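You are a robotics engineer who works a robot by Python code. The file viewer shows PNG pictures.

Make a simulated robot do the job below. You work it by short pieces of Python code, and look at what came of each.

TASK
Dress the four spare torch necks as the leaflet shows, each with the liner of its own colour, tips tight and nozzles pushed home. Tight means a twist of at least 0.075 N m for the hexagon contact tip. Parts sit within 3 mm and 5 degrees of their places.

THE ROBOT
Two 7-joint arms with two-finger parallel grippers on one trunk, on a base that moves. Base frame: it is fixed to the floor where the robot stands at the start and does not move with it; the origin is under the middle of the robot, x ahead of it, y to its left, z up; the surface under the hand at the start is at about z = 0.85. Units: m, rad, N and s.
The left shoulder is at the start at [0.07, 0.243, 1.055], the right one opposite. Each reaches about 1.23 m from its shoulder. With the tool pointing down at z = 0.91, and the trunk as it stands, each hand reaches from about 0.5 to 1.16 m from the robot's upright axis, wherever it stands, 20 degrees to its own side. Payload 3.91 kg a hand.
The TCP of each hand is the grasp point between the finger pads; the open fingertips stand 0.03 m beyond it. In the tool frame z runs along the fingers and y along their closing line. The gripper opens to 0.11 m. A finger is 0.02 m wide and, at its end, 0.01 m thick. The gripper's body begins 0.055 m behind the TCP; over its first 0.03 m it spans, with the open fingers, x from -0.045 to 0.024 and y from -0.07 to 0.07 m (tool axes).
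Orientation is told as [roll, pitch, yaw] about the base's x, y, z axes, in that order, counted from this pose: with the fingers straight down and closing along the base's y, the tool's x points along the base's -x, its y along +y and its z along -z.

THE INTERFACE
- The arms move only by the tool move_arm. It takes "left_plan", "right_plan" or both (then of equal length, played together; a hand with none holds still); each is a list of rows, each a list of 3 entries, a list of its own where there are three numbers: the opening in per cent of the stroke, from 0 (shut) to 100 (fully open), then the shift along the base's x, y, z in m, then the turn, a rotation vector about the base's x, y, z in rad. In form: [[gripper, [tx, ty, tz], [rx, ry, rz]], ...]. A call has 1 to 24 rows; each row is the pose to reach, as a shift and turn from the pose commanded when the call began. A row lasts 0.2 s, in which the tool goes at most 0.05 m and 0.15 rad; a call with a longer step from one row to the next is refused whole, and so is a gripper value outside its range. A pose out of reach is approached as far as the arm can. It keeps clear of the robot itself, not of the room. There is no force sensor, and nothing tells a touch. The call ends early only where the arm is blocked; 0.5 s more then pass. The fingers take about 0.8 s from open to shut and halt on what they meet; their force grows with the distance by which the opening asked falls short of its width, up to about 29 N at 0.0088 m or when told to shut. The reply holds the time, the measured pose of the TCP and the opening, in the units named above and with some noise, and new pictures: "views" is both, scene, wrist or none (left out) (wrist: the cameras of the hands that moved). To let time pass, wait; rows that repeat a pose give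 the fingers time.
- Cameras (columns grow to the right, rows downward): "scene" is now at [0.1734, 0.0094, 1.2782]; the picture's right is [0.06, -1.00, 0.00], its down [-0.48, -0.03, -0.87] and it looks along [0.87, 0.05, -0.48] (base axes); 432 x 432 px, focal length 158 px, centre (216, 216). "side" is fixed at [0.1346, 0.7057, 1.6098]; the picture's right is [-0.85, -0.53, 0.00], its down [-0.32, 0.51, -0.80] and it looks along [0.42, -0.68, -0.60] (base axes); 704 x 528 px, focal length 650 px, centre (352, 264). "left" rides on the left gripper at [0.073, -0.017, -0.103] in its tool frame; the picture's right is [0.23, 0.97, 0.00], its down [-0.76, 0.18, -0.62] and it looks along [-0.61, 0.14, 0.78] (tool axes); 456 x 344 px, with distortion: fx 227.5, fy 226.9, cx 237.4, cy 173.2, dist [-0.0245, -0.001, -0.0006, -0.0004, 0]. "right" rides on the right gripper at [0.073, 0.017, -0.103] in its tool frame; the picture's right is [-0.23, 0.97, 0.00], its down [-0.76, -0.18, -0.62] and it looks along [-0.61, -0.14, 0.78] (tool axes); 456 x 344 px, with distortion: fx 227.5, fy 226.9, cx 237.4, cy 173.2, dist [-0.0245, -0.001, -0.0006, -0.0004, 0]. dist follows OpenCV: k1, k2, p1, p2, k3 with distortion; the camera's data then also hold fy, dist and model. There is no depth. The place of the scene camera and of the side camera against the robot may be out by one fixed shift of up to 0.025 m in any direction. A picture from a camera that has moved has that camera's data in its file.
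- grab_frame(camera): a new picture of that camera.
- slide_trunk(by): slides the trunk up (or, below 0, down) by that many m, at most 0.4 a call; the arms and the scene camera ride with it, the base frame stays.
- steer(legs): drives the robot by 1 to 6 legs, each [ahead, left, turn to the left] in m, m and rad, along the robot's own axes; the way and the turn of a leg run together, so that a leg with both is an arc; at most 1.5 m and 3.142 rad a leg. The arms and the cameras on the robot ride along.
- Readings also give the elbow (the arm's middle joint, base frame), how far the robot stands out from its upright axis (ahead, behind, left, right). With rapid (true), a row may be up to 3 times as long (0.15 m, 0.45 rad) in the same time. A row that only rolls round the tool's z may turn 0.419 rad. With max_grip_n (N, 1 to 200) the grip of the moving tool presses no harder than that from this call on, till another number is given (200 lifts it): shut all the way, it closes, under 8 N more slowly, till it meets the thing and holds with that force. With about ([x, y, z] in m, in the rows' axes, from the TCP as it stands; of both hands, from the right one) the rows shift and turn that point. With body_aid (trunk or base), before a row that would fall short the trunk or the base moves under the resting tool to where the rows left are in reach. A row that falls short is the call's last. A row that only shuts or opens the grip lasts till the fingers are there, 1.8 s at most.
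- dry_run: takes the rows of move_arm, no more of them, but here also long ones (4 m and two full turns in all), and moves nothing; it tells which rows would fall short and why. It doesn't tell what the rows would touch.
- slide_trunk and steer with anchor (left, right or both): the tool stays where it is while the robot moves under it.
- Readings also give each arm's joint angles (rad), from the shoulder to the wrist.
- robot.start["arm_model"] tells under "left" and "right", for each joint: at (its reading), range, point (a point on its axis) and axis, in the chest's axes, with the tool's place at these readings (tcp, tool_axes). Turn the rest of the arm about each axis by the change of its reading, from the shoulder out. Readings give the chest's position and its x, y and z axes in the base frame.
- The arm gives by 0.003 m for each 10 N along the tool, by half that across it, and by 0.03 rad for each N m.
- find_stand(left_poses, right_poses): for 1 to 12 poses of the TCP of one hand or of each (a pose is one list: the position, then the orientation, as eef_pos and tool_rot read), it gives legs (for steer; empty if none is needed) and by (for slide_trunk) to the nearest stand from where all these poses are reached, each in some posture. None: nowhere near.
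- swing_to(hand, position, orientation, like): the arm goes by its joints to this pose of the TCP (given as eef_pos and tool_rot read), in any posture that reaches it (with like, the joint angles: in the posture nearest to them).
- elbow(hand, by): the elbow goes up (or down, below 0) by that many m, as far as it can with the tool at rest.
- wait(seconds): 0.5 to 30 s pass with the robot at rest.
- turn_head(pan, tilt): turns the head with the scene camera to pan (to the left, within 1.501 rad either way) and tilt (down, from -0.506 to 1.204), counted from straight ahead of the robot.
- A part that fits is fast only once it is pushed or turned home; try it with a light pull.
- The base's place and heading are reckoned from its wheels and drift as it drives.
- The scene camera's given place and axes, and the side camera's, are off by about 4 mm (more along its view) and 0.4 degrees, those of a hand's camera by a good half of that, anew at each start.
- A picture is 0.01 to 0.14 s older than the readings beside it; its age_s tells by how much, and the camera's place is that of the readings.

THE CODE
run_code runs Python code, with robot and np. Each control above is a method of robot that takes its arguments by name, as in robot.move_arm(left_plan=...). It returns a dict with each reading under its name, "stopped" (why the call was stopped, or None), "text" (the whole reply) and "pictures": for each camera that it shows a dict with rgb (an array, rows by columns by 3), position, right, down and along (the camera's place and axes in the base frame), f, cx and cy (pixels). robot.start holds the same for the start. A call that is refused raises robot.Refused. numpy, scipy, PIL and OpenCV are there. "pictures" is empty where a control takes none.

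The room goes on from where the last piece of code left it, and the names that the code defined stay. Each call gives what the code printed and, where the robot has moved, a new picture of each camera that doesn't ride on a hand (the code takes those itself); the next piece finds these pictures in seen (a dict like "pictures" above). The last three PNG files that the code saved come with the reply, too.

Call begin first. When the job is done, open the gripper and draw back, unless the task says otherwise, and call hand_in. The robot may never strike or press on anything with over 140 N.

Request:
begin()

```text
The code runs in /workdir/runs/start0.
time: 0.0
left_eef_pos: [0.585, 0.5206, 1.1971]
left_tool_rot: [-0.001, -0.001, -0.001]
left_gripper_width: 0.11
left_joint angles: [-0.042, 2.08, 0.351, 1.897, 2.145, -1.656, 0.457]
left_elbow: [0.1164, 0.709, 1.3282]
right_eef_pos: [0.6313, -0.1173, 1.1825]
right_tool_rot: [-0.002, 0.001, -0.001]
right_gripper_width: 0.11
right_joint angles: [1.803, 0.686, -1.203, 1.943, -1.196, 1.967, -1.775]
right_elbow: [0.4961, -0.5579, 1.1712]
trunk travel left (down, up): [-0.5, 0.44]
robot x, y, heading: [0.0018, 0.0006, -0.003]
stands out: [0.684, 0.27, 0.809, 0.646]
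chest position: [0.008, 0.0023, 1.0546]
chest axes: [[1.0, 0.0, -0.0075], [0.0, 1.0, -0.0021], [0.0075, 0.0021, 1.0]]
head pan, tilt: [0.059, 0.497]
at 0 s; pictures: scene, side
```

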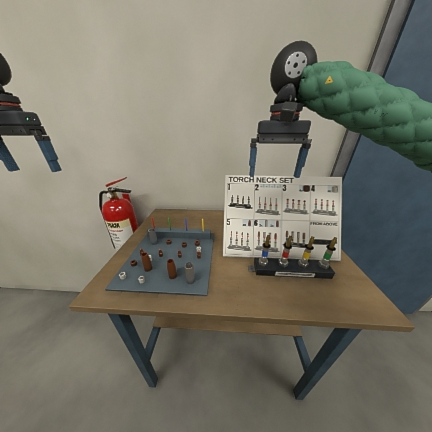

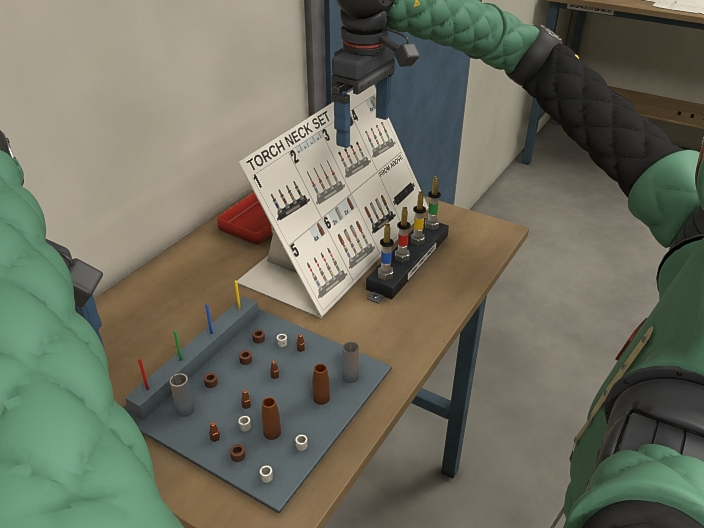

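```python
import numpy as np, cv2, json
from PIL import Image
print(robot.start.keys())
print(robot.start['text'])
print(robot.start['arm_model'])
for k,v in robot.start['pictures'].items():
    print(k, {a:(b if a!='rgb' else b.shape) for a,b in v.items()})
r=robot.grab_frame(camera='right')
print(r.keys())
p=r['pictures']['right']
print({a:(b if a!='rgb' else b.shape) for a,b in p.items()})
Image.fromarray(p['rgb']).resize((912,688),Image.LANCZOS).save('r.png')
r=robot.grab_frame(camera='left')
p=r['pictures']['left']
Image.fromarray(p['rgb']).resize((912,688),Image.LANCZOS).save('l.png')
```

```text
dict_keys(['stopped', 'text', 'time', 'left_eef_pos', 'left_tool_rot', 'left_gripper_width', 'left_joint angles', 'left_elbow', 'right_eef_pos', 'right_tool_rot', 'right_gripper_width', 'right_joint angles', 'right_elbow', 'trunk travel left (down, up)', 'robot x, y, heading', 'stands out', 'chest position', 'chest axes', 'head pan, tilt', 'pictures', 'arm_model'])
time: 0.0
left_eef_pos: [0.585, 0.5206, 1.1971]
left_tool_rot: [-0.001, -0.001, -0.001]
left_gripper_width: 0.11
left_joint angles: [-0.042, 2.08, 0.351, 1.897, 2.145, -1.656, 0.457]
left_elbow: [0.1164, 0.709, 1.3282]
right_eef_pos: [0.6313, -0.1173, 1.1825]
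right_tool_rot: [-0.002, 0.001, -0.001]
right_gripper_width: 0.11
right_joint angles: [1.803, 0.686, -1.203, 1.943, -1.196, 1.967, -1.775]
right_elbow: [0.4961, -0.5579, 1.1712]
trunk travel left (down, up): [-0.5, 0.44]
robot x, y, heading: [0.0018, 0.0006, -0.003]
stands out: [0.684, 0.27, 0.809, 0.646]
chest position: [0.008, 0.0023, 1.0546]
chest axes: [[1.0, 0.0, -0.0075], [0.0, 1.0, -0.0021], [0.0075, 0.0021, 1.0]]
head pan, tilt: [0.059, 0.497]
{'left': {'at': [-0.04224, 2.08008, 0.35116, 1.89787, 2.14553, -1.65562, 0.45728], 'range': [[-1.15192, 2.96706], [-0.40143, 2.56563], [-2.56563, 2.56563], [0.03491, 2.51327], [-2.86234, 2.86234], [-2.00713, 2.00713], [-3.00197, 3.00197]], 'point': [[0.0621, 0.1537, 0.0015], [0.0621, 0.2403, 0.0017], [0.0649, 0.3818, 0.0811], [0.1065, 0.7057, 0.2761], [0.261, 0.6641, 0.3118], [0.5642, 0.5149, 0.3444], [0.565, 0.5151, 0.2894]], 'axis': [[0.0, -1.0, -0.0021], [0.9994, 0.0001, -0.0347], [-0.0169, -0.8721, -0.4891], [0.3154, 0.4596, -0.8303], [-0.8931, 0.4396, -0.0959], [-0.4408, -0.8975, -0.0094], [-0.0143, -0.0035, 0.9999]], 'slides': [False, False, False, False, False, False, False], 'tcp': [0.5669, 0.5155, 0.1544], 'tool_axes': [[-0.9999, -0.0006, -0.0143], [-0.0007, 1.0, 0.0035], [0.0143, 0.0035, -0.9999]]}, 'right': {'at': [1.80362, 0.68574, -1.20253, 1.94255, -1.1959, 1.96768, -1.775], 'range': [[-1.15192, 2.96706], [-0.40143, 2.56563], [-2.56563, 2.56563], [0.03491, 2.51327], [-2.86234, 2.86234], [-2.00713, 2.00713], [-3.00197, 3.00197]], 'point': [[0.0621, -0.1581, 0.0009], [0.0621, -0.2447, 0.0007], [0.1841, -0.3475, 0.0304], [0.4868, -0.5606, 0.1178], [0.5484, -0.4287, 0.1934], [0.61, -0.1225, 0.3264], [0.6108, -0.1223, 0.2714]], 'axis': [[0.0, -1.0, -0.0021], [0.238, 0.002, -0.9713], [0.7517, -0.6336, 0.1829], [-0.4435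, -0.2804, 0.8513], [0.1816, 0.902, 0.3918], [-0.9791, 0.2029, -0.0132], [0.014, 0.003, -0.9999]], 'slides': [False, False, False, False, False, False, False], 'tcp': [0.6127, -0.1219, 0.1364], 'tool_axes': [[-0.9999, 0.0001, -0.014], [0.0, 1.0, 0.003], [0.014, 0.003, -0.9999]]}}
scene {'position': array([0.1734, 0.0094, 1.2782]), 'right': array([ 0.0591, -0.9983,  0.0016]), 'down': array([-0.4834, -0.03  , -0.8749]), 'along': array([ 0.8734,  0.0509, -0.4843]), 'f': 158.4, 'cx': 216.0, 'cy': 216.0, 'age_s': 0.025, 'rgb': (432, 432, 3)}
right {'position': array([ 0.557 , -0.0996,  1.2838]), 'right': array([ 0.2261,  0.9741, -0.0027]), 'down': array([ 0.7627, -0.1753,  0.6224]), 'along': array([ 0.6059, -0.1427, -0.7826]), 'f': 227.5, 'cx': 237.4, 'cy': 173.2, 'fy': 226.9, 'dist': array([-0.0245, -0.001 , -0.0006, -0.0004,  0.    ]), 'model': 'radial', 'age_s': 0.033, 'rgb': (344, 456, 3)}
left {'position': array([0.5115, 0.5042, 1.299 ]), 'right': array([-0.2263,  0.9741, -0.0033]), 'down': array([0.7621, 0.1791, 0.6222]), 'along': array([ 0.6067,  0.1383, -0.7828]), 'f': 227.5, 'cx': 237.4, 'cy': 173.2, 'fy': 226.9, 'dist': array([-0.0245, -0.001 , -0.0006, -0.0004,  0.    ]), 'model': 'radial', 'age_s': 0.04, 'rgb': (344, 456, 3)}
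side {'position': array([0.1346, 0.7057, 1.6098]), 'right': array([-0.8511, -0.525 ,  0.    ]), 'down': array([-0.3152,  0.511 , -0.7997]), 'along': array([ 0.4198, -0.6807, -0.6004]), 'f': 650.5, 'cx': 352.0, 'cy': 264.0, 'age_s': 0.062, 'rgb': (528, 704, 3)}
dict_keys(['stopped', 'text', 'taken', 'pictures'])
{'position': array([ 0.557 , -0.0996,  1.2838]), 'right': array([ 0.2261,  0.9741, -0.0027]), 'down': array([ 0.7627, -0.1753,  0.6224]), 'along': array([ 0.6059, -0.1427, -0.7826]), 'f': 227.5, 'cx': 237.4, 'cy': 173.2, 'fy': 226.9, 'dist': array([-0.0245, -0.001 , -0.0006, -0.0004,  0.    ]), 'model': 'radial', 'age_s': 0.033, 'rgb': (344, 456, 3)}
at 0 s; pictures: r.png, l.png
```

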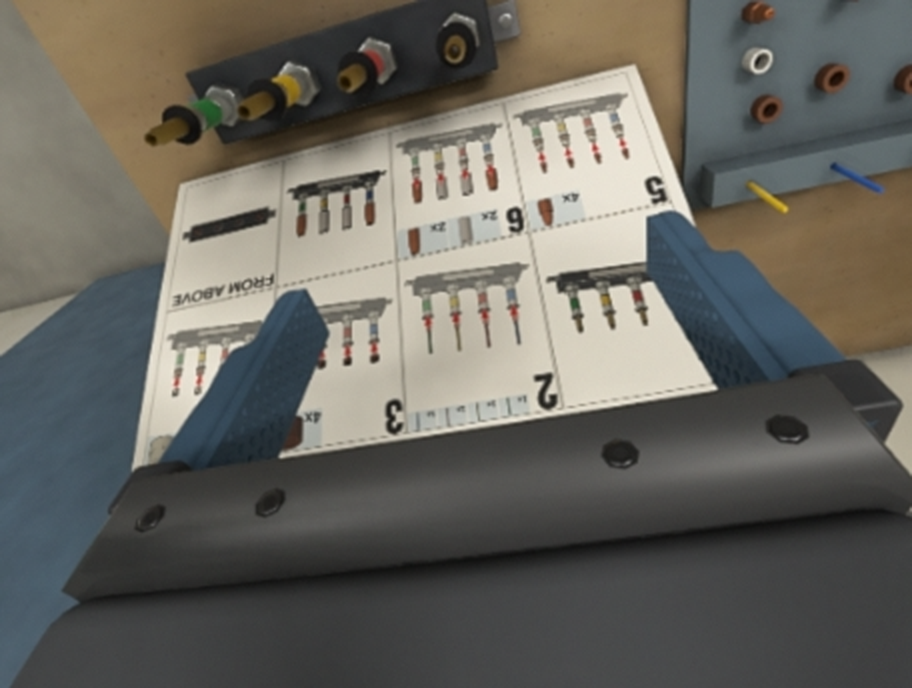

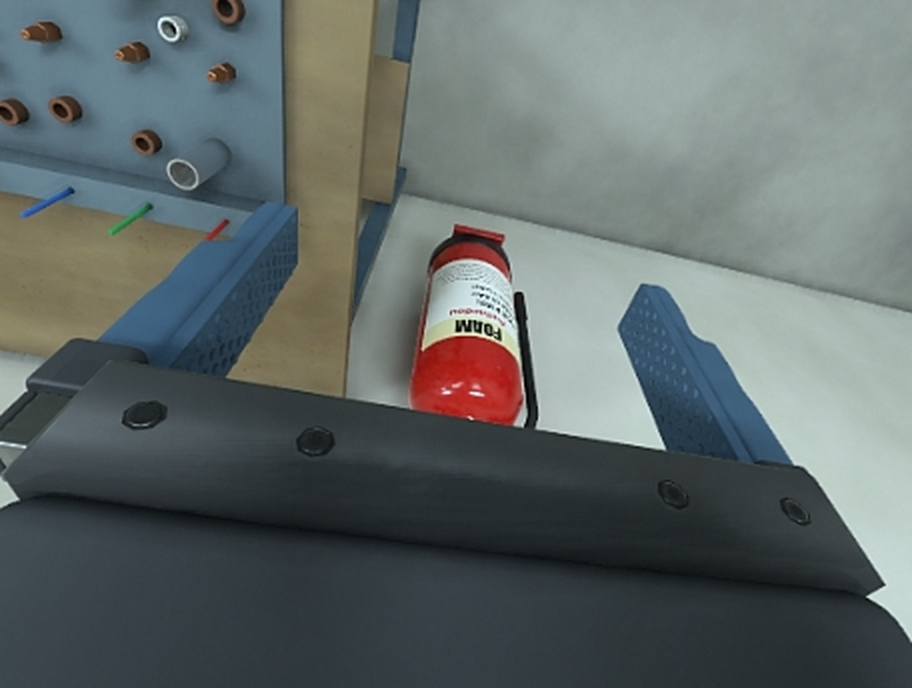

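```python
from scipy.spatial.transform import Rotation as Rot
R0=np.array([[-1,0,0],[0,1,0],[0,0,-1.]])
def rpy2R(rpy): return Rot.from_euler('xyz',rpy).as_matrix()@R0
def R2rpy(R): return Rot.from_matrix(R@R0.T).as_euler('xyz')
def K(p): return np.array([[p['f'],0,p['cx']],[0,p.get('fy',p['f']),p['cy']],[0,0,1.]])
def camR(p):
    M=np.array([p['right'],p['down'],p['along']]).T
    U,S,Vt=np.linalg.svd(M); return U@Vt
def ray(p,u,v):
    d=p.get('dist',np.zeros(5))
    xy=cv2.undistortPoints(np.array([[[u,v]]],float),K(p),np.array(d,float))[0,0]
    r=camR(p)@np.array([xy[0],xy[1],1]); return np.array(p['position']),r/np.linalg.norm(r)
def onz(p,u,v,z):
    o,d=ray(p,u,v); return o+d*(z-o[2])/d[2]
def proj(p,X):
    X=np.atleast_2d(np.array(X,float)); Xc=(X-p['position'])@camR(p)
    uv,_=cv2.projectPoints(Xc,np.zeros(3),np.zeros(3),K(p),np.array(p.get('dist',np.zeros(5)),float))
    return uv[:,0,:]
def tri(obs):
    A=np.zeros((3,3));b=np.zeros(3);rs=[]
    for p,u,v in obs:
        o,d=ray(p,u,v);M=np.eye(3)-np.outer(d,d);A+=M;b+=M@o;rs.append((o,M))
    X=np.linalg.solve(A,b);return X,[round(float(np.linalg.norm(M@(X-o))),4) for o,M in rs]
def crop(p,x0,y0,x1,y1,s,name,rot=False):
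    im=Image.fromarray(p['rgb'] if isinstance(p,dict) else p).crop((x0,y0,x1,y1)).resize((int((x1-x0)*s),int((y1-y0)*s)),Image.BICUBIC)
    if rot: im=im.rotate(180)
    im.save(name)
S0=robot.start['pictures']
crop(S0['side'],230,70,470,330,4,'a.png')
crop(S0['side'],110,260,410,520,4,'b.png')
crop(S0['right'],60,0,360,240,4,'c.png',True)
```

```text
at 0 s; pictures: a.png, b.png, c.png
```

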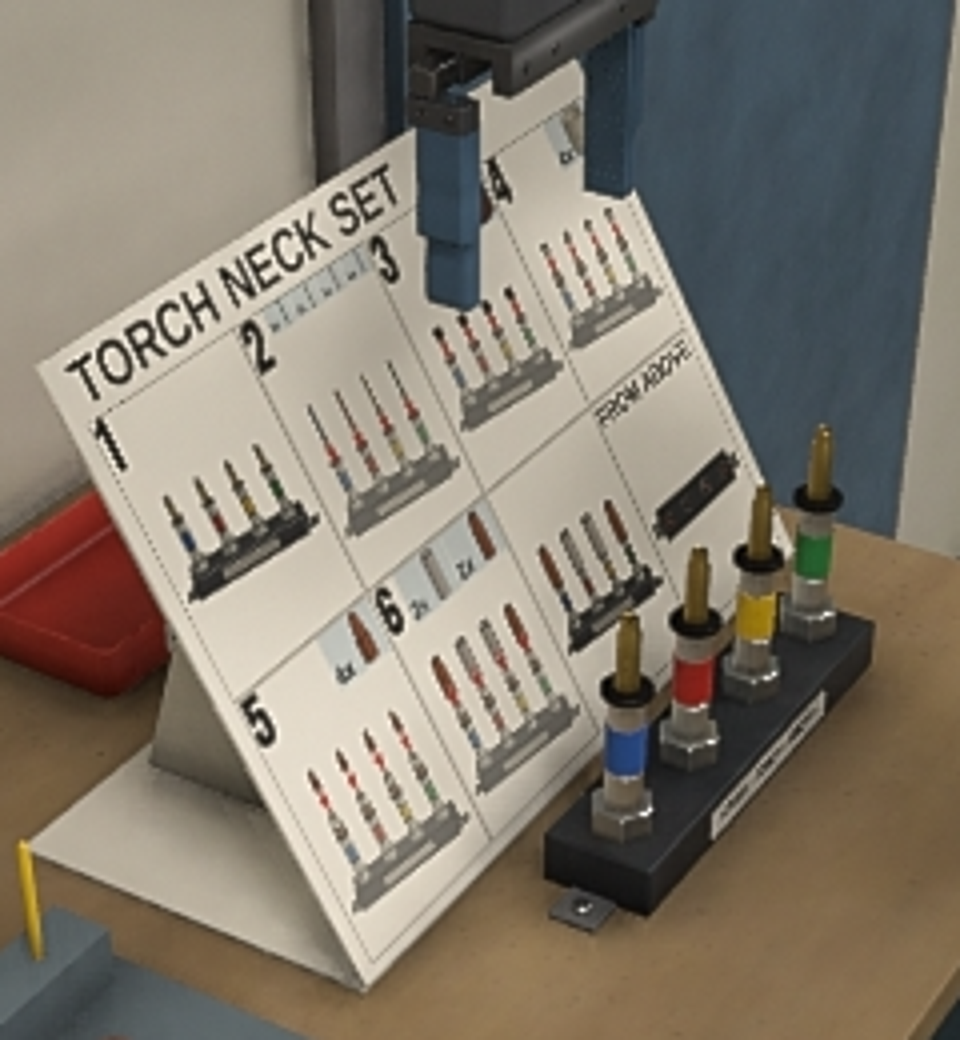

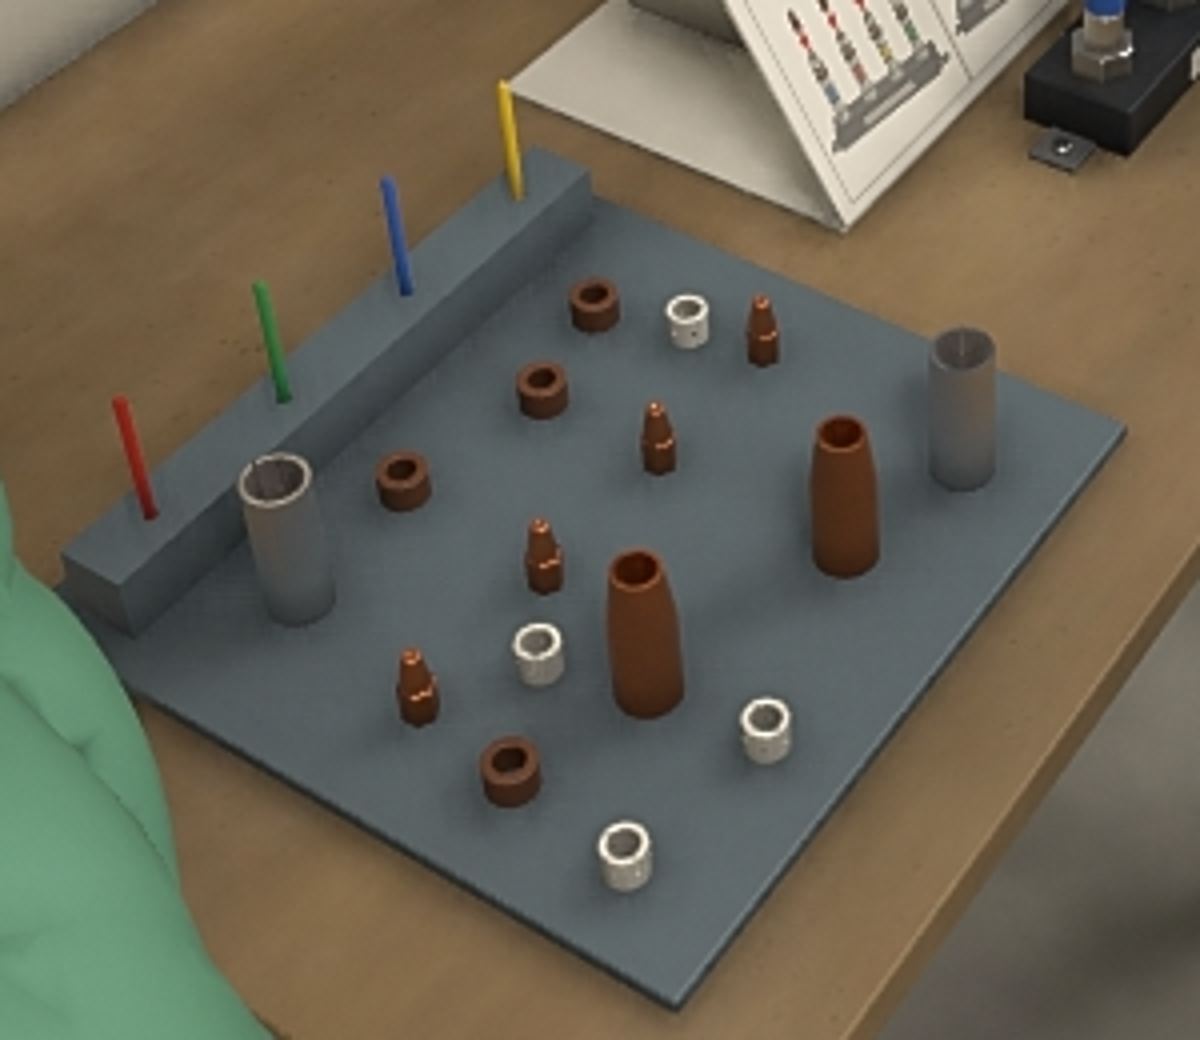

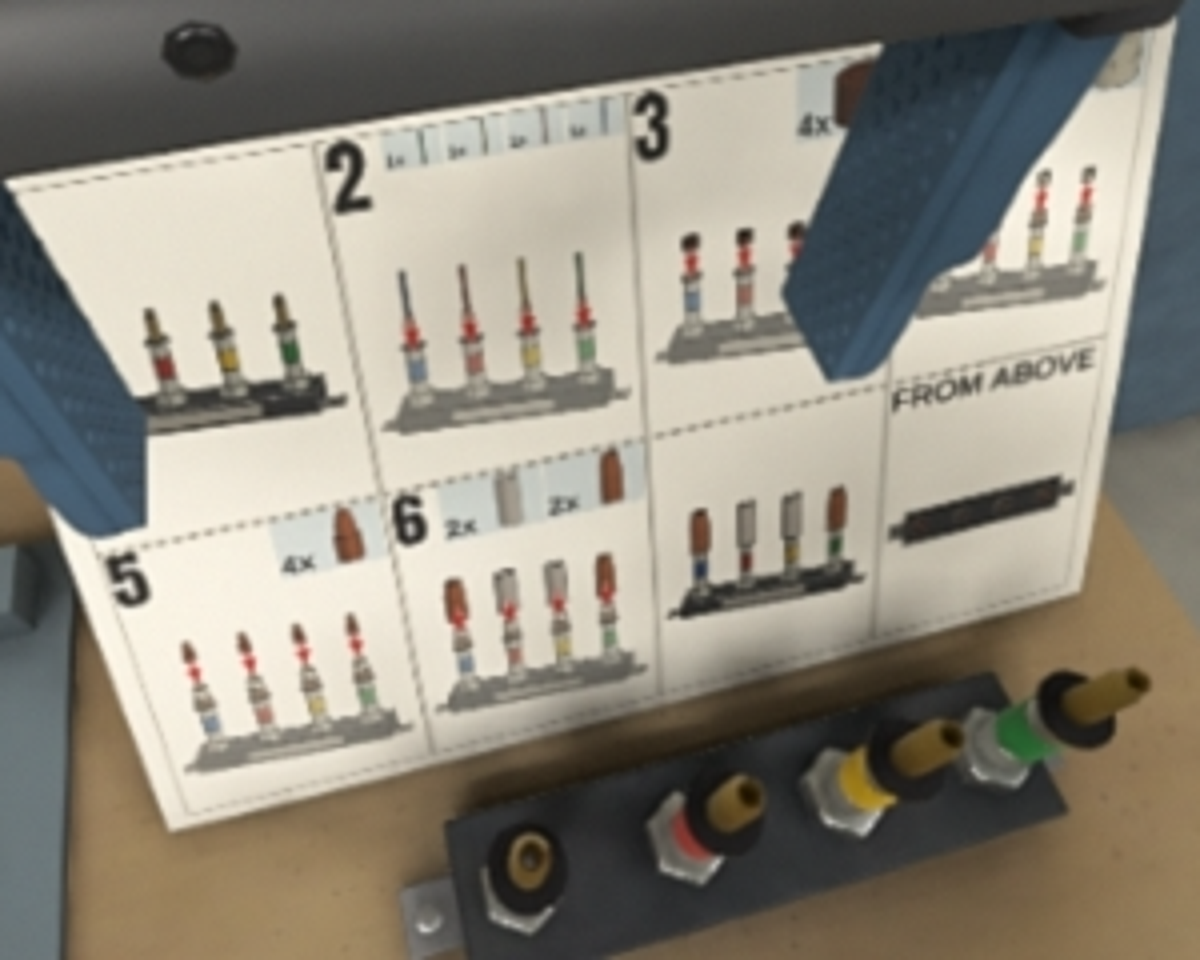

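```python
sd=S0['side'];rc=S0['right'];lc=S0['left'];sc=S0['scene']
for n,a,b in [('blue',(387.3,224.3),(227.75,25.75)),('red',(404.5,207.5),(173.75,41.75)),('yellow',(420.8,191.8),(122.5,56.25)),('green',(435.5,176.8),(75.75,69.5))]:
    print(n,tri([(sd,*a),(rc,*b)]))
def sb(x,y): return (110+x/4,260+y/4)
print('yellow liner top',tri([(sd,*sb(505,84)),(rc,786/2,210/2)]))
print('yellow liner base',tri([(sd,*sb(517,197)),(rc,750/2,185/2)]))
print('blue liner top',tri([(sd,*sb(387,181)),(rc,882/2,189/2),(lc,22/2,214/2)]))
print('blue liner base',tri([(sd,*sb(406,292)),(rc,835/2,167/2),(lc,71/2,190/2)]))
print('green liner top',tri([(sd,*sb(260,285)),(lc,111/2,233/2)]))
print('green liner base',tri([(sd,*sb(284,399)),(lc,150/2,206/2)]))
print('grey noz top',tri([(sd,*sb(276,478)),(lc,182/2,174/2)]))
print('brown top',tri([(sd,*sb(595,293)),(rc,767/2,110/2)]))
print('white top',tri([(sd,*sb(688,308)),(rc,759/2,61/2)]))
print('tip top',tri([(sd,*sb(762,299)),(rc,768/2,12/2)]))
print('leaflet bottom left',tri([(sd,230+363/4,70+990/4),(rc,360-172/4,240-830/4)]))
print('leaflet top left',tri([(sd,230+38/4,70+365/4),(sc,226,175)]))
print('leaflet top right',tri([(sd,230+580/4,70+60/4),(sc,342,177)]))
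print('leaflet bottom right',tri([(rc,360-1080/4,240-590/4),(sc,340,261)]))
import time
```

```text
blue (array([ 0.57651688, -0.11823276,  0.99475952]), [0.0041, 0.0041])
red (array([ 0.57728163, -0.18150271,  0.9942369 ]), [0.0046, 0.0046])
yellow (array([ 0.57760622, -0.24669936,  0.99297793]), [0.0045, 0.0045])
green (array([ 0.57776538, -0.31034047,  0.99352898]), [0.0041, 0.0041])
yellow liner top (array([0.73372579, 0.09810113, 0.95306765]), [0.003, 0.003])
yellow liner base (array([0.73535045, 0.09927513, 0.89271805]), [0.0036, 0.0036])
blue liner top (array([0.73457666, 0.16953356, 0.94883265]), [0.003, 0.0028, 0.0029])
blue liner base (array([0.73550633, 0.16993768, 0.89070141]), [0.0037, 0.0038, 0.0028])
green liner top (array([0.7451943 , 0.22888768, 0.93393131]), [0.0025, 0.0025])
green liner base (array([0.74021718, 0.23379791, 0.88034003]), [0.0025, 0.0025])
grey noz top (array([0.68376666, 0.28966632, 0.91824807]), [0.003, 0.003])
brown top (array([0.68271324, 0.11471326, 0.87471429]), [0.0026, 0.0026])
white top (array([0.64417139, 0.10283957, 0.87569213]), [0.0029, 0.0029])
tip top (array([0.61034204, 0.0968904 , 0.89235543]), [0.0028, 0.0028])
leaflet bottom left (array([0.62940481, 0.01273601, 0.85680968]), [0.0032, 0.0032])
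leaflet top left (array([0.77575603, 0.00810155, 1.12032819]), [0.0032, 0.0032])
leaflet top right (array([ 0.75850926, -0.39986721,  1.1194178 ]), [0.0094, 0.0094])
leaflet bottom right (array([ 0.63603449, -0.42133226,  0.84390528]), [0.006, 0.006])
at 0 s; pictures: none, as the robot has not moved
```

```python
import pickle, os
cmd={h:[np.array(robot.start[h+'_eef_pos'],float),R0.copy()] for h in ('left','right')}
grip={'left':100.,'right':100.}
last=robot.start
def meas(h,r=None):
    r=r or last
    return np.array(r[h+'_eef_pos'],float),rpy2R(r[h+'_tool_rot'])
def status(h,r=None):
    r=r or last
    p,R=meas(h,r)
    print(h,'t',r['time'],'pos',p.round(4),'err',((p-cmd[h][0])*1000).round(1),'rpy',np.round(r[h+'_tool_rot'],3),'rerr',(Rot.from_matrix(R@cmd[h][1].T).as_rotvec()*1000).round(0),'w',r[h+'_gripper_width'],'q',r[h+'_joint angles'],'stop',r['stopped'])
def rows_to(h,pos,R,g,step,rstep,hold=0):
    p0,Ra=cmd[h]
    d=pos-p0; rv=Rot.from_matrix(R@Ra.T).as_rotvec()
    n=max(1,int(np.ceil(np.linalg.norm(d)/step-1e-9)),int(np.ceil(np.linalg.norm(rv)/rstep-1e-9)))
    return n,d,rv
def move(h,pos=None,R=None,g=None,step=0.03,rstep=0.1,hold=0,views=None,quiet=False,d=None,**kw):
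    global last
    pos=cmd[h][0].copy() if pos is None else np.array(pos,float)
    if d is not None: pos=pos+np.array(d,float)
    R=cmd[h][1].copy() if R is None else R
    if g is not None: grip[h]=float(g)
    n,dd,rv=rows_to(h,pos,R,g,step,rstep)
    fr=[(i+1)/n for i in range(n)]+[1.0]*hold
    p0,Ra=cmd[h][0].copy(),cmd[h][1].copy()
    done=0.
    while fr:
        ch,fr=fr[:24],fr[24:]
        rows=[[grip[h],[float(x) for x in dd*(f-done)],[float(x) for x in rv*(f-done)]] for f in ch]
        a={h+'_plan':rows}; a.update(kw)
        if views and not fr: a['views']=views
        last=robot.move_arm(**a)
        done=ch[-1]
        cmd[h]=[p0+dd*done,Rot.from_rotvec(rv*done).as_matrix()@Ra]
        if last['stopped']:
            print('STOPPED',last['text']); 
            cmd[h]=list(meas(h))
            raise RuntimeError('stopped: '+str(last['stopped']))
    if not quiet: status(h)
    return last
def dry(h,pos,R=None,via=()):
    p0,Ra=cmd[h]; rows=[]
    for P,Q in list(via)+[(pos,R)]:
        Q=Ra if Q is None else Q
        rows.append([grip[h],[float(x) for x in np.array(P)-p0],[float(x) for x in Rot.from_matrix(Q@Ra.T).as_rotvec()]])
    r=robot.dry_run(**{h+'_plan':rows}); print(r['text']); return r
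def grab(c): return robot.grab_frame(camera=c)['pictures'][c]
def grabn(c,n=4):
    ps=[grab(c) for i in range(n)]
    p=dict(ps[-1]); p['rgb']=np.mean([q['rgb'].astype(float) for q in ps],0).round().astype(np.uint8)
    for k in ('position','right','down','along'): p[k]=np.mean([q[k] for q in ps],0)
    p['all']=[np.array(q['position']) for q in ps]
    return p
def show(p,name,s=2,rot=True):
    im=Image.fromarray(p['rgb']); im=im.resize((int(im.width*s),int(im.height*s)),Image.BICUBIC)
    if rot: im=im.rotate(180)
    im.save(name)
move('right',[0.62,-0.10,1.13],rpy2R([0,-0.35,0.1]))
print(last['text'])
p=grabn('right');print(p['all']);show(p,'a.png',2.5)
```

```text
right t 1.9 pos [ 0.6182 -0.1017  1.1274] err [-1.8 -1.7 -2.6] rpy [ 0.    -0.345  0.098] rerr [-0.  5. -2.] w 0.11 q [1.866, 0.757, -1.342, 2.164, -1.494, 1.717, -1.826] stop None
time: 1.9
left_eef_pos: [0.5849, 0.5205, 1.197]
left_tool_rot: [-0.002, 0.0, -0.001]
left_gripper_width: 0.11
left_joint angles: [-0.044, 2.08, 0.351, 1.897, 2.147, -1.656, 0.457]
left_elbow: [0.1157, 0.7096, 1.3252]
right_eef_pos: [0.6182, -0.1017, 1.1274]
right_tool_rot: [0.0, -0.345, 0.098]
right_gripper_width: 0.11
right_joint angles: [1.866, 0.757, -1.342, 2.164, -1.494, 1.717, -1.826]
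right_elbow: [0.4654, -0.5894, 1.1863]
right joints allow a turn about the tool's z of: [4.887, -1.047]
trunk travel left (down, up): [-0.5, 0.44]
robot x, y, heading: [0.0018, 0.0006, -0.003]
stands out: [0.644, 0.27, 0.808, 0.672]
chest position: [0.0076, 0.0021, 1.0543]
chest axes: [[1.0, -0.0001, -0.0071], [0.0, 1.0, -0.0019], [0.0071, 0.0019, 1.0]]
head pan, tilt: [0.059, 0.497]
[array([ 0.5119, -0.0943,  1.1997]), array([ 0.5119, -0.0943,  1.1997]), array([ 0.5119, -0.0943,  1.1997]), array([ 0.5119, -0.0943,  1.1997])]
at 2 s; pictures: scene, side, a.png
```

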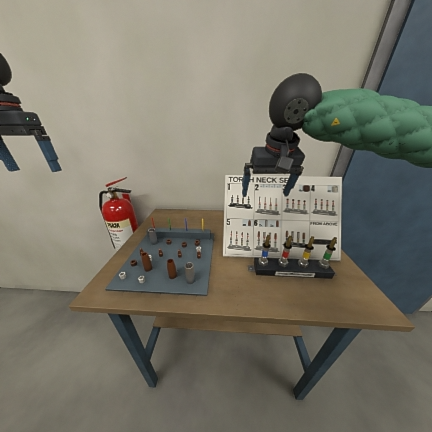

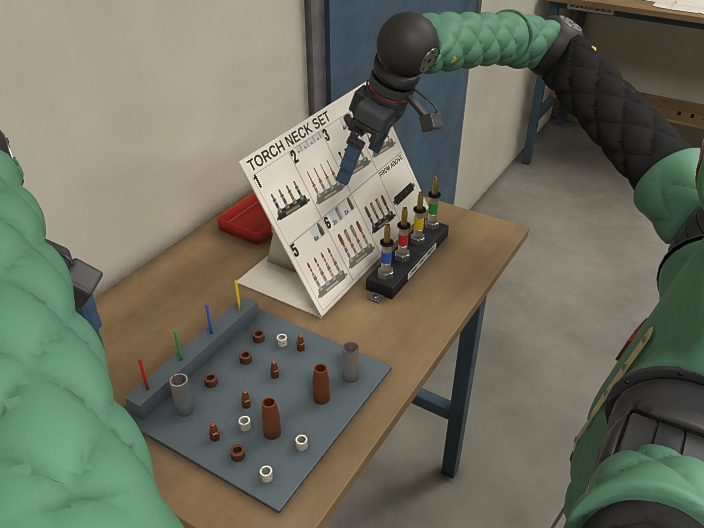

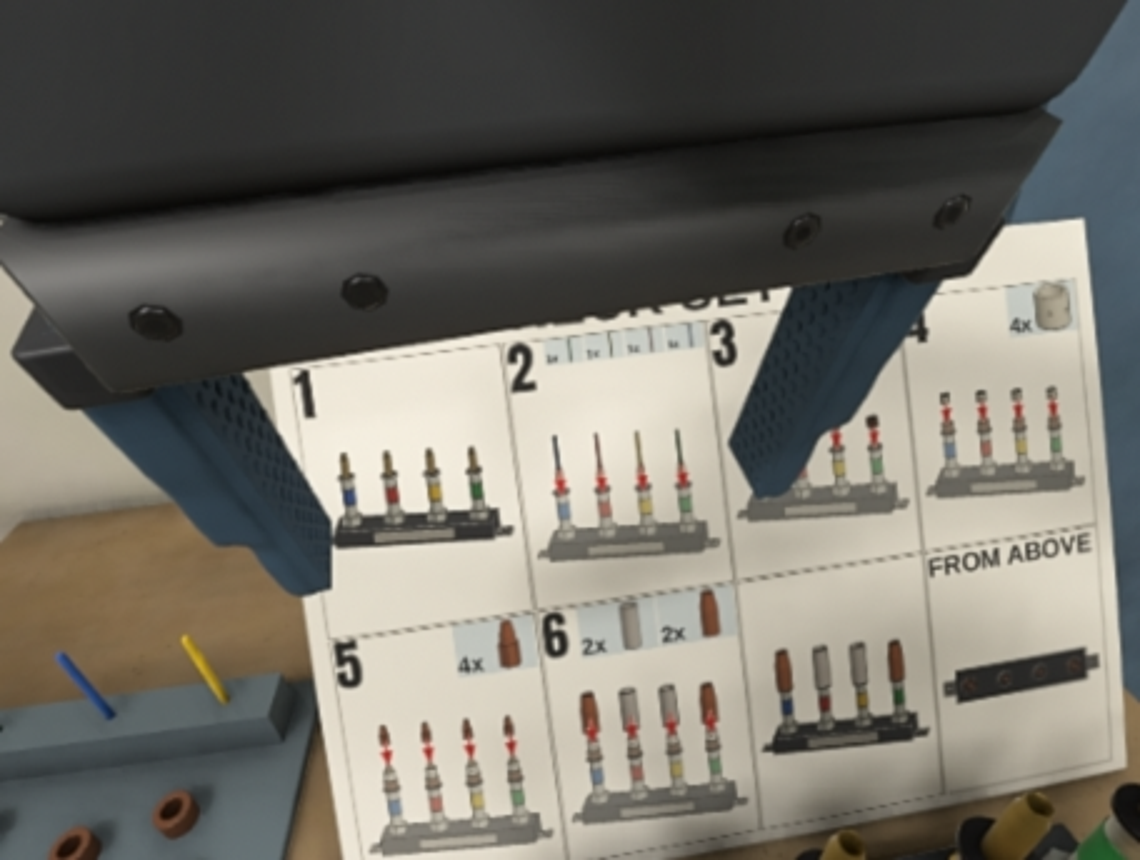

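```python
move('right',[0.68,-0.31,1.12],rpy2R([0,-0.7,0.1]))
p=grabn('right');show(p,'a.png',3)
crop(p,130,60,330,220,6,'b.png',True)
move('right',[0.68,-0.14,1.12],rpy2R([0,-0.7,0.1]))
p=grabn('right');show(p,'c.png',3)
```

```text
right t 4.6 pos [ 0.6793 -0.3119  1.1175] err [-0.7 -1.9 -2.5] rpy [-0.003 -0.699  0.099] rerr [-2.  1. -3.] w 0.11 q [1.777, 1.185, -1.321, 2.22, -1.812, 1.459, -2.199] stop None
right t 6.4 pos [ 0.6754 -0.1436  1.1226] err [-4.6 -3.6  2.6] rpy [-0.003 -0.699  0.099] rerr [-2.  1. -3.] w 0.11 q [1.815, 0.86, -1.354, 2.218, -1.871, 1.578, -1.902] stop None
at 6 s; pictures: scene, side, a.png, b.png, c.png
```

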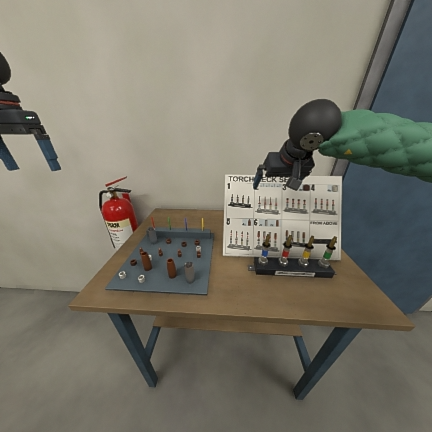

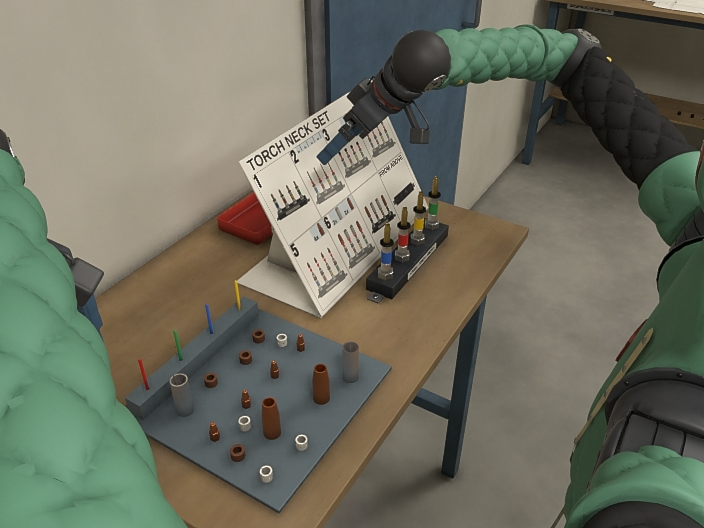

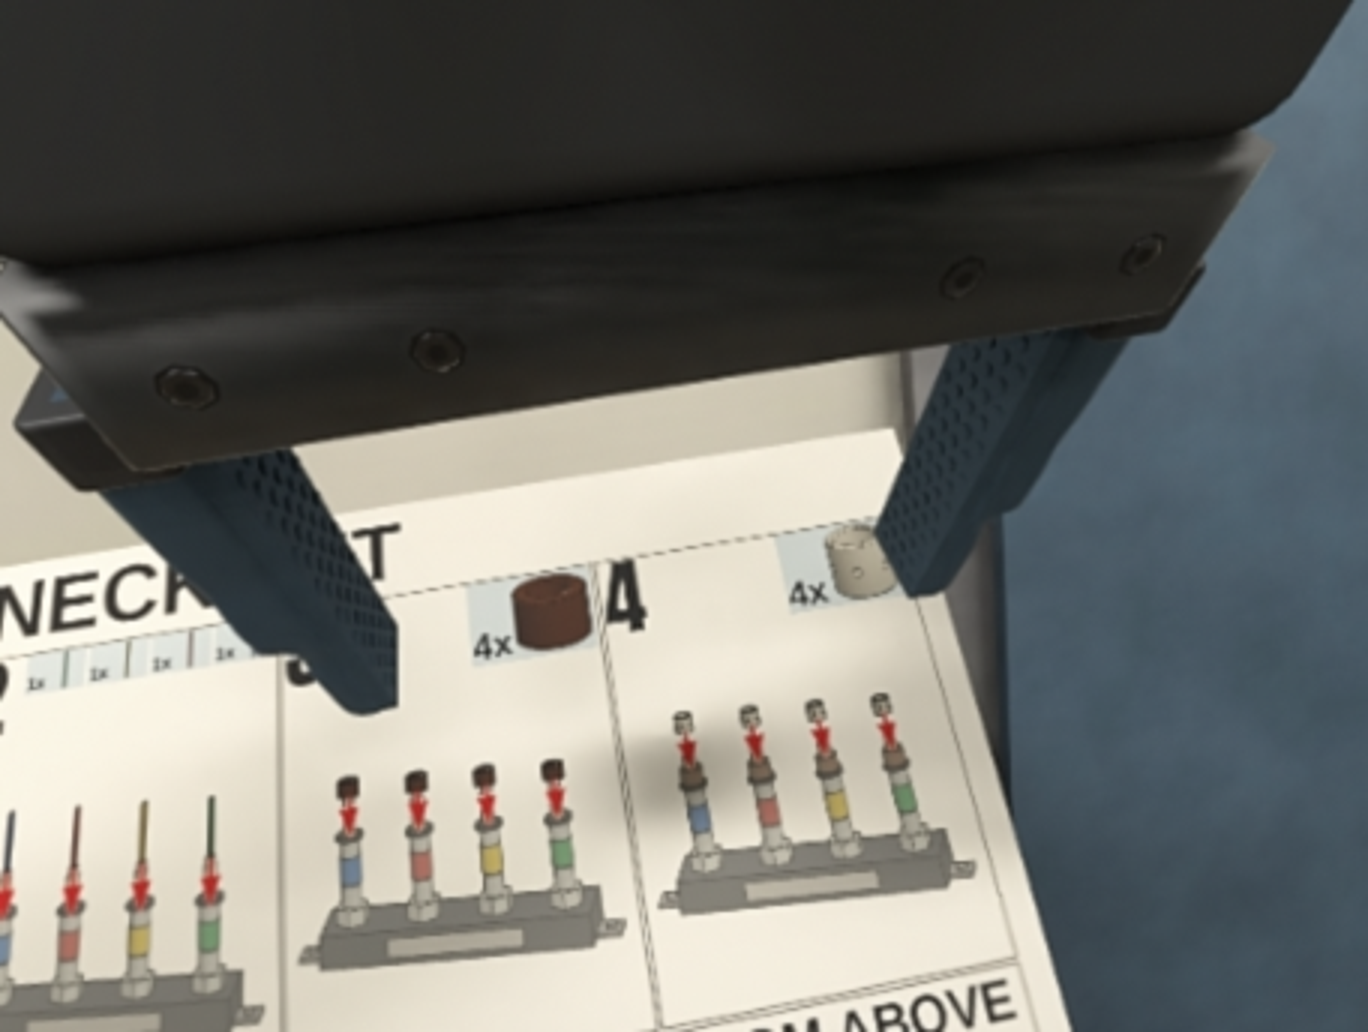

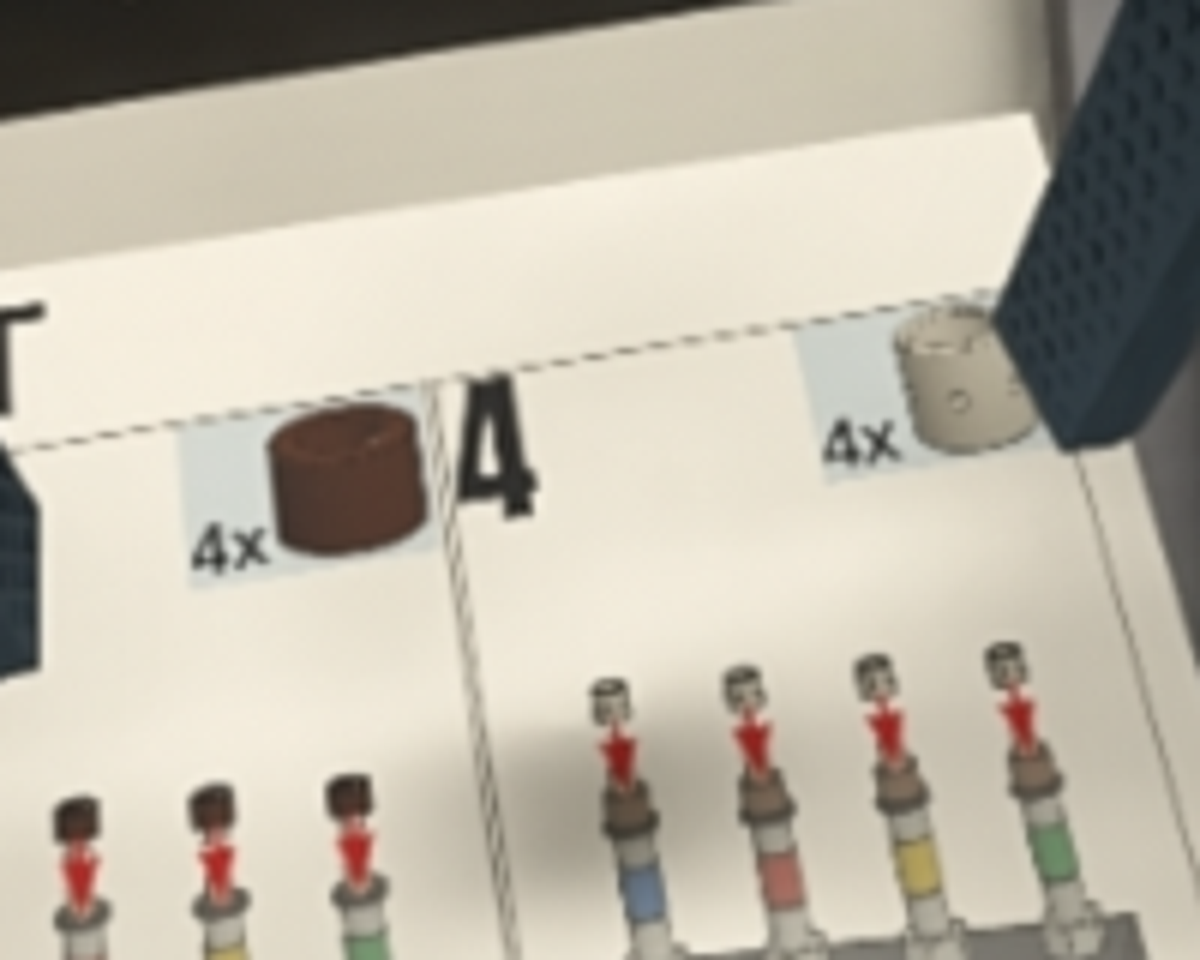

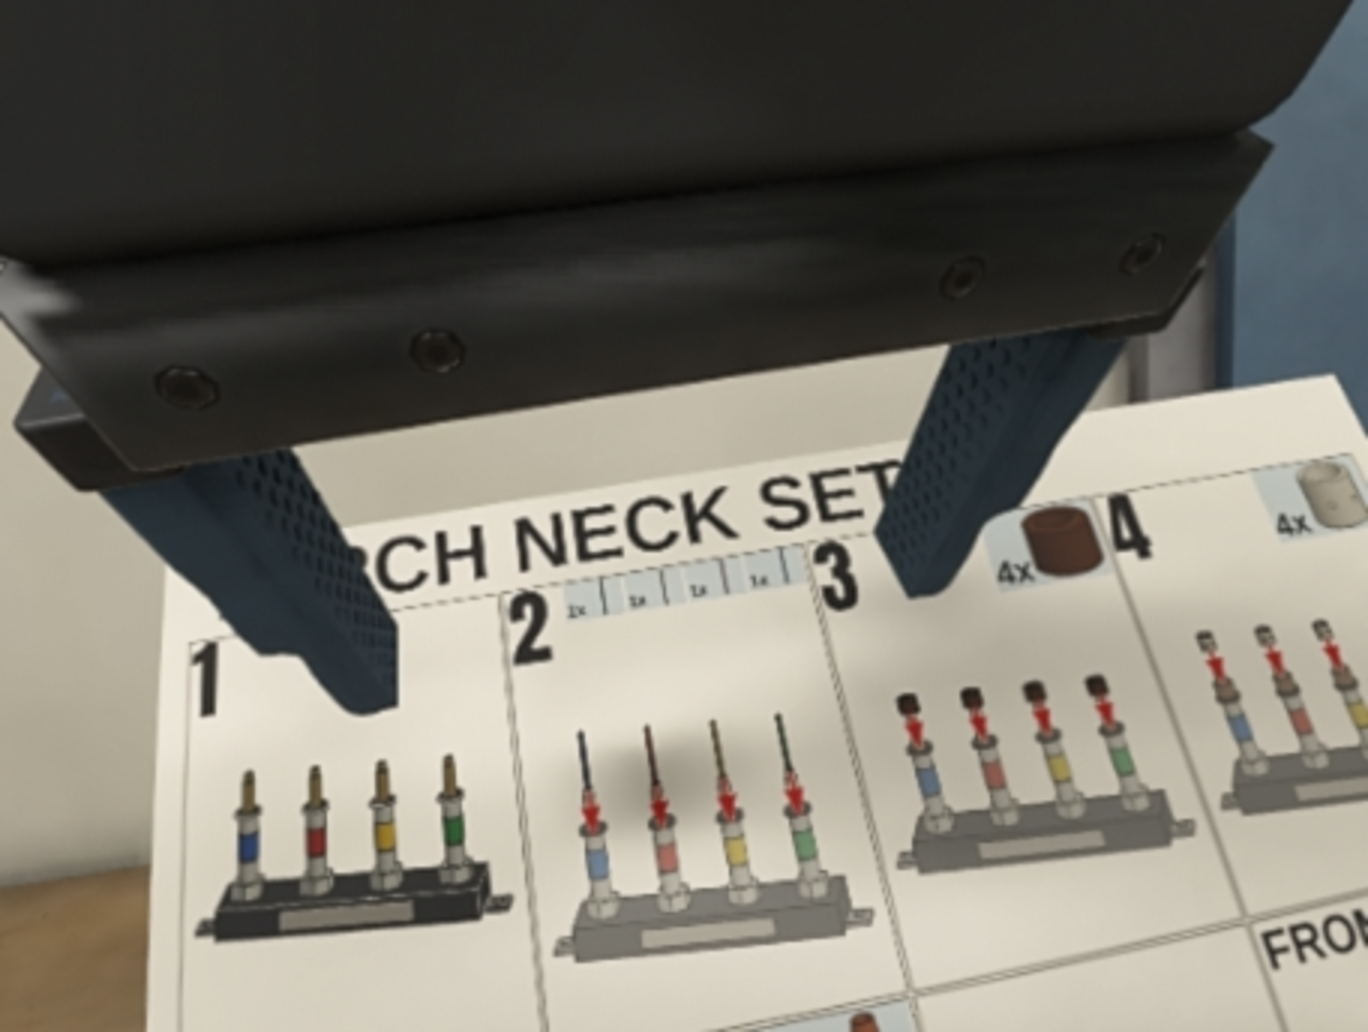

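```python
for i in range(5):
    last=robot.wait(seconds=0.5); status('right')
move('right',[0.60,-0.22,1.10],rpy2R([0,-0.0,0.0]),hold=2)
for i in range(3):
    last=robot.wait(seconds=0.5); status('right')
p=grabn('right');show(p,'a.png',3)
for i in range(3):
    move('right')
```

```text
right t 6.9 pos [ 0.6761 -0.1401  1.123 ] err [-3.9 -0.1  3. ] rpy [-0.004 -0.697  0.1  ] rerr [-3.  3. -3.] w 0.11 q [1.815, 0.859, -1.354, 2.218, -1.873, 1.578, -1.901] stop None
right t 7.4 pos [ 0.6763 -0.1404  1.1227] err [-3.7 -0.4  2.7] rpy [-0.004 -0.697  0.1  ] rerr [-3.  3. -3.] w 0.11 q [1.815, 0.859, -1.354, 2.217, -1.873, 1.578, -1.901] stop None
right t 7.9 pos [ 0.6762 -0.1405  1.1227] err [-3.8 -0.5  2.7] rpy [-0.004 -0.697  0.1  ] rerr [-3.  3. -3.] w 0.11 q [1.815, 0.859, -1.354, 2.217, -1.873, 1.578, -1.901] stop None
right t 8.4 pos [ 0.6762 -0.1405  1.1227] err [-3.8 -0.5  2.7] rpy [-0.004 -0.697  0.1  ] rerr [-3.  3. -3.] w 0.11 q [1.815, 0.859, -1.354, 2.217, -1.873, 1.578, -1.901] stop None
right t 9.0 pos [ 0.6762 -0.1405  1.1228] err [-3.8 -0.5  2.8] rpy [-0.004 -0.697  0.1  ] rerr [-3.  3. -3.] w 0.11 q [1.815, 0.859, -1.354, 2.217, -1.873, 1.578, -1.901] stop None
right t 11.9 pos [ 0.5975 -0.219   1.1002] err [-2.5  1.   0.2] rpy [-0.002  0.003  0.004] rerr [-2.  3.  4.] w 0.11 q [1.822, 0.949, -1.351, 2.124, -1.216, 1.845, -1.904] stop None
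right t 12.4 pos [ 0.5976 -0.219   1.1001] err [-2.4  1.   0.1] rpy [-0.002  0.003  0.004] rerr [-2.  3.  4.] w 0.11 q [1.822, 0.949, -1.351, 2.124, -1.216, 1.845, -1.904] stop None
right t 12.9 pos [ 0.5976 -0.219   1.1001] err [-2.4  1.   0.1] rpy [-0.002  0.003  0.004] rerr [-2.  3.  4.] w 0.11 q [1.822, 0.949, -1.351, 2.124, -1.216, 1.845, -1.904] stop None
right t 13.4 pos [ 0.5976 -0.219   1.1001] err [-2.4  1.   0.1] rpy [-0.002  0.003  0.004] rerr [-2.  3.  4.] w 0.11 q [1.822, 0.949, -1.351, 2.124, -1.216, 1.845, -1.904] stop None
right t 13.6 pos [ 0.5976 -0.219   1.1001] err [-2.4  1.   0.1] rpy [-0.002  0.003  0.004] rerr [-2.  3.  4.] w 0.11 q [1.822, 0.949, -1.351, 2.124, -1.216, 1.845, -1.904] stop None
right t 13.9 pos [ 0.5976 -0.219   1.1001] err [-2.4  1.   0.1] rpy [-0.002  0.003  0.004] rerr [-2.  3.  4.] w 0.11 q [1.822, 0.949, -1.351, 2.124, -1.216, 1.845, -1.904] stop None
right t 14.2 pos [ 0.5976 -0.219   1.1001] err [-2.4  1.   0.1] rpy [-0.002  0.003  0.004] rerr [-2.  3.  4.] w 0.11 q [1.822, 0.949, -1.351, 2.124, -1.216, 1.845, -1.904] stop None
at 14 s; pictures: scene, side, a.png
```

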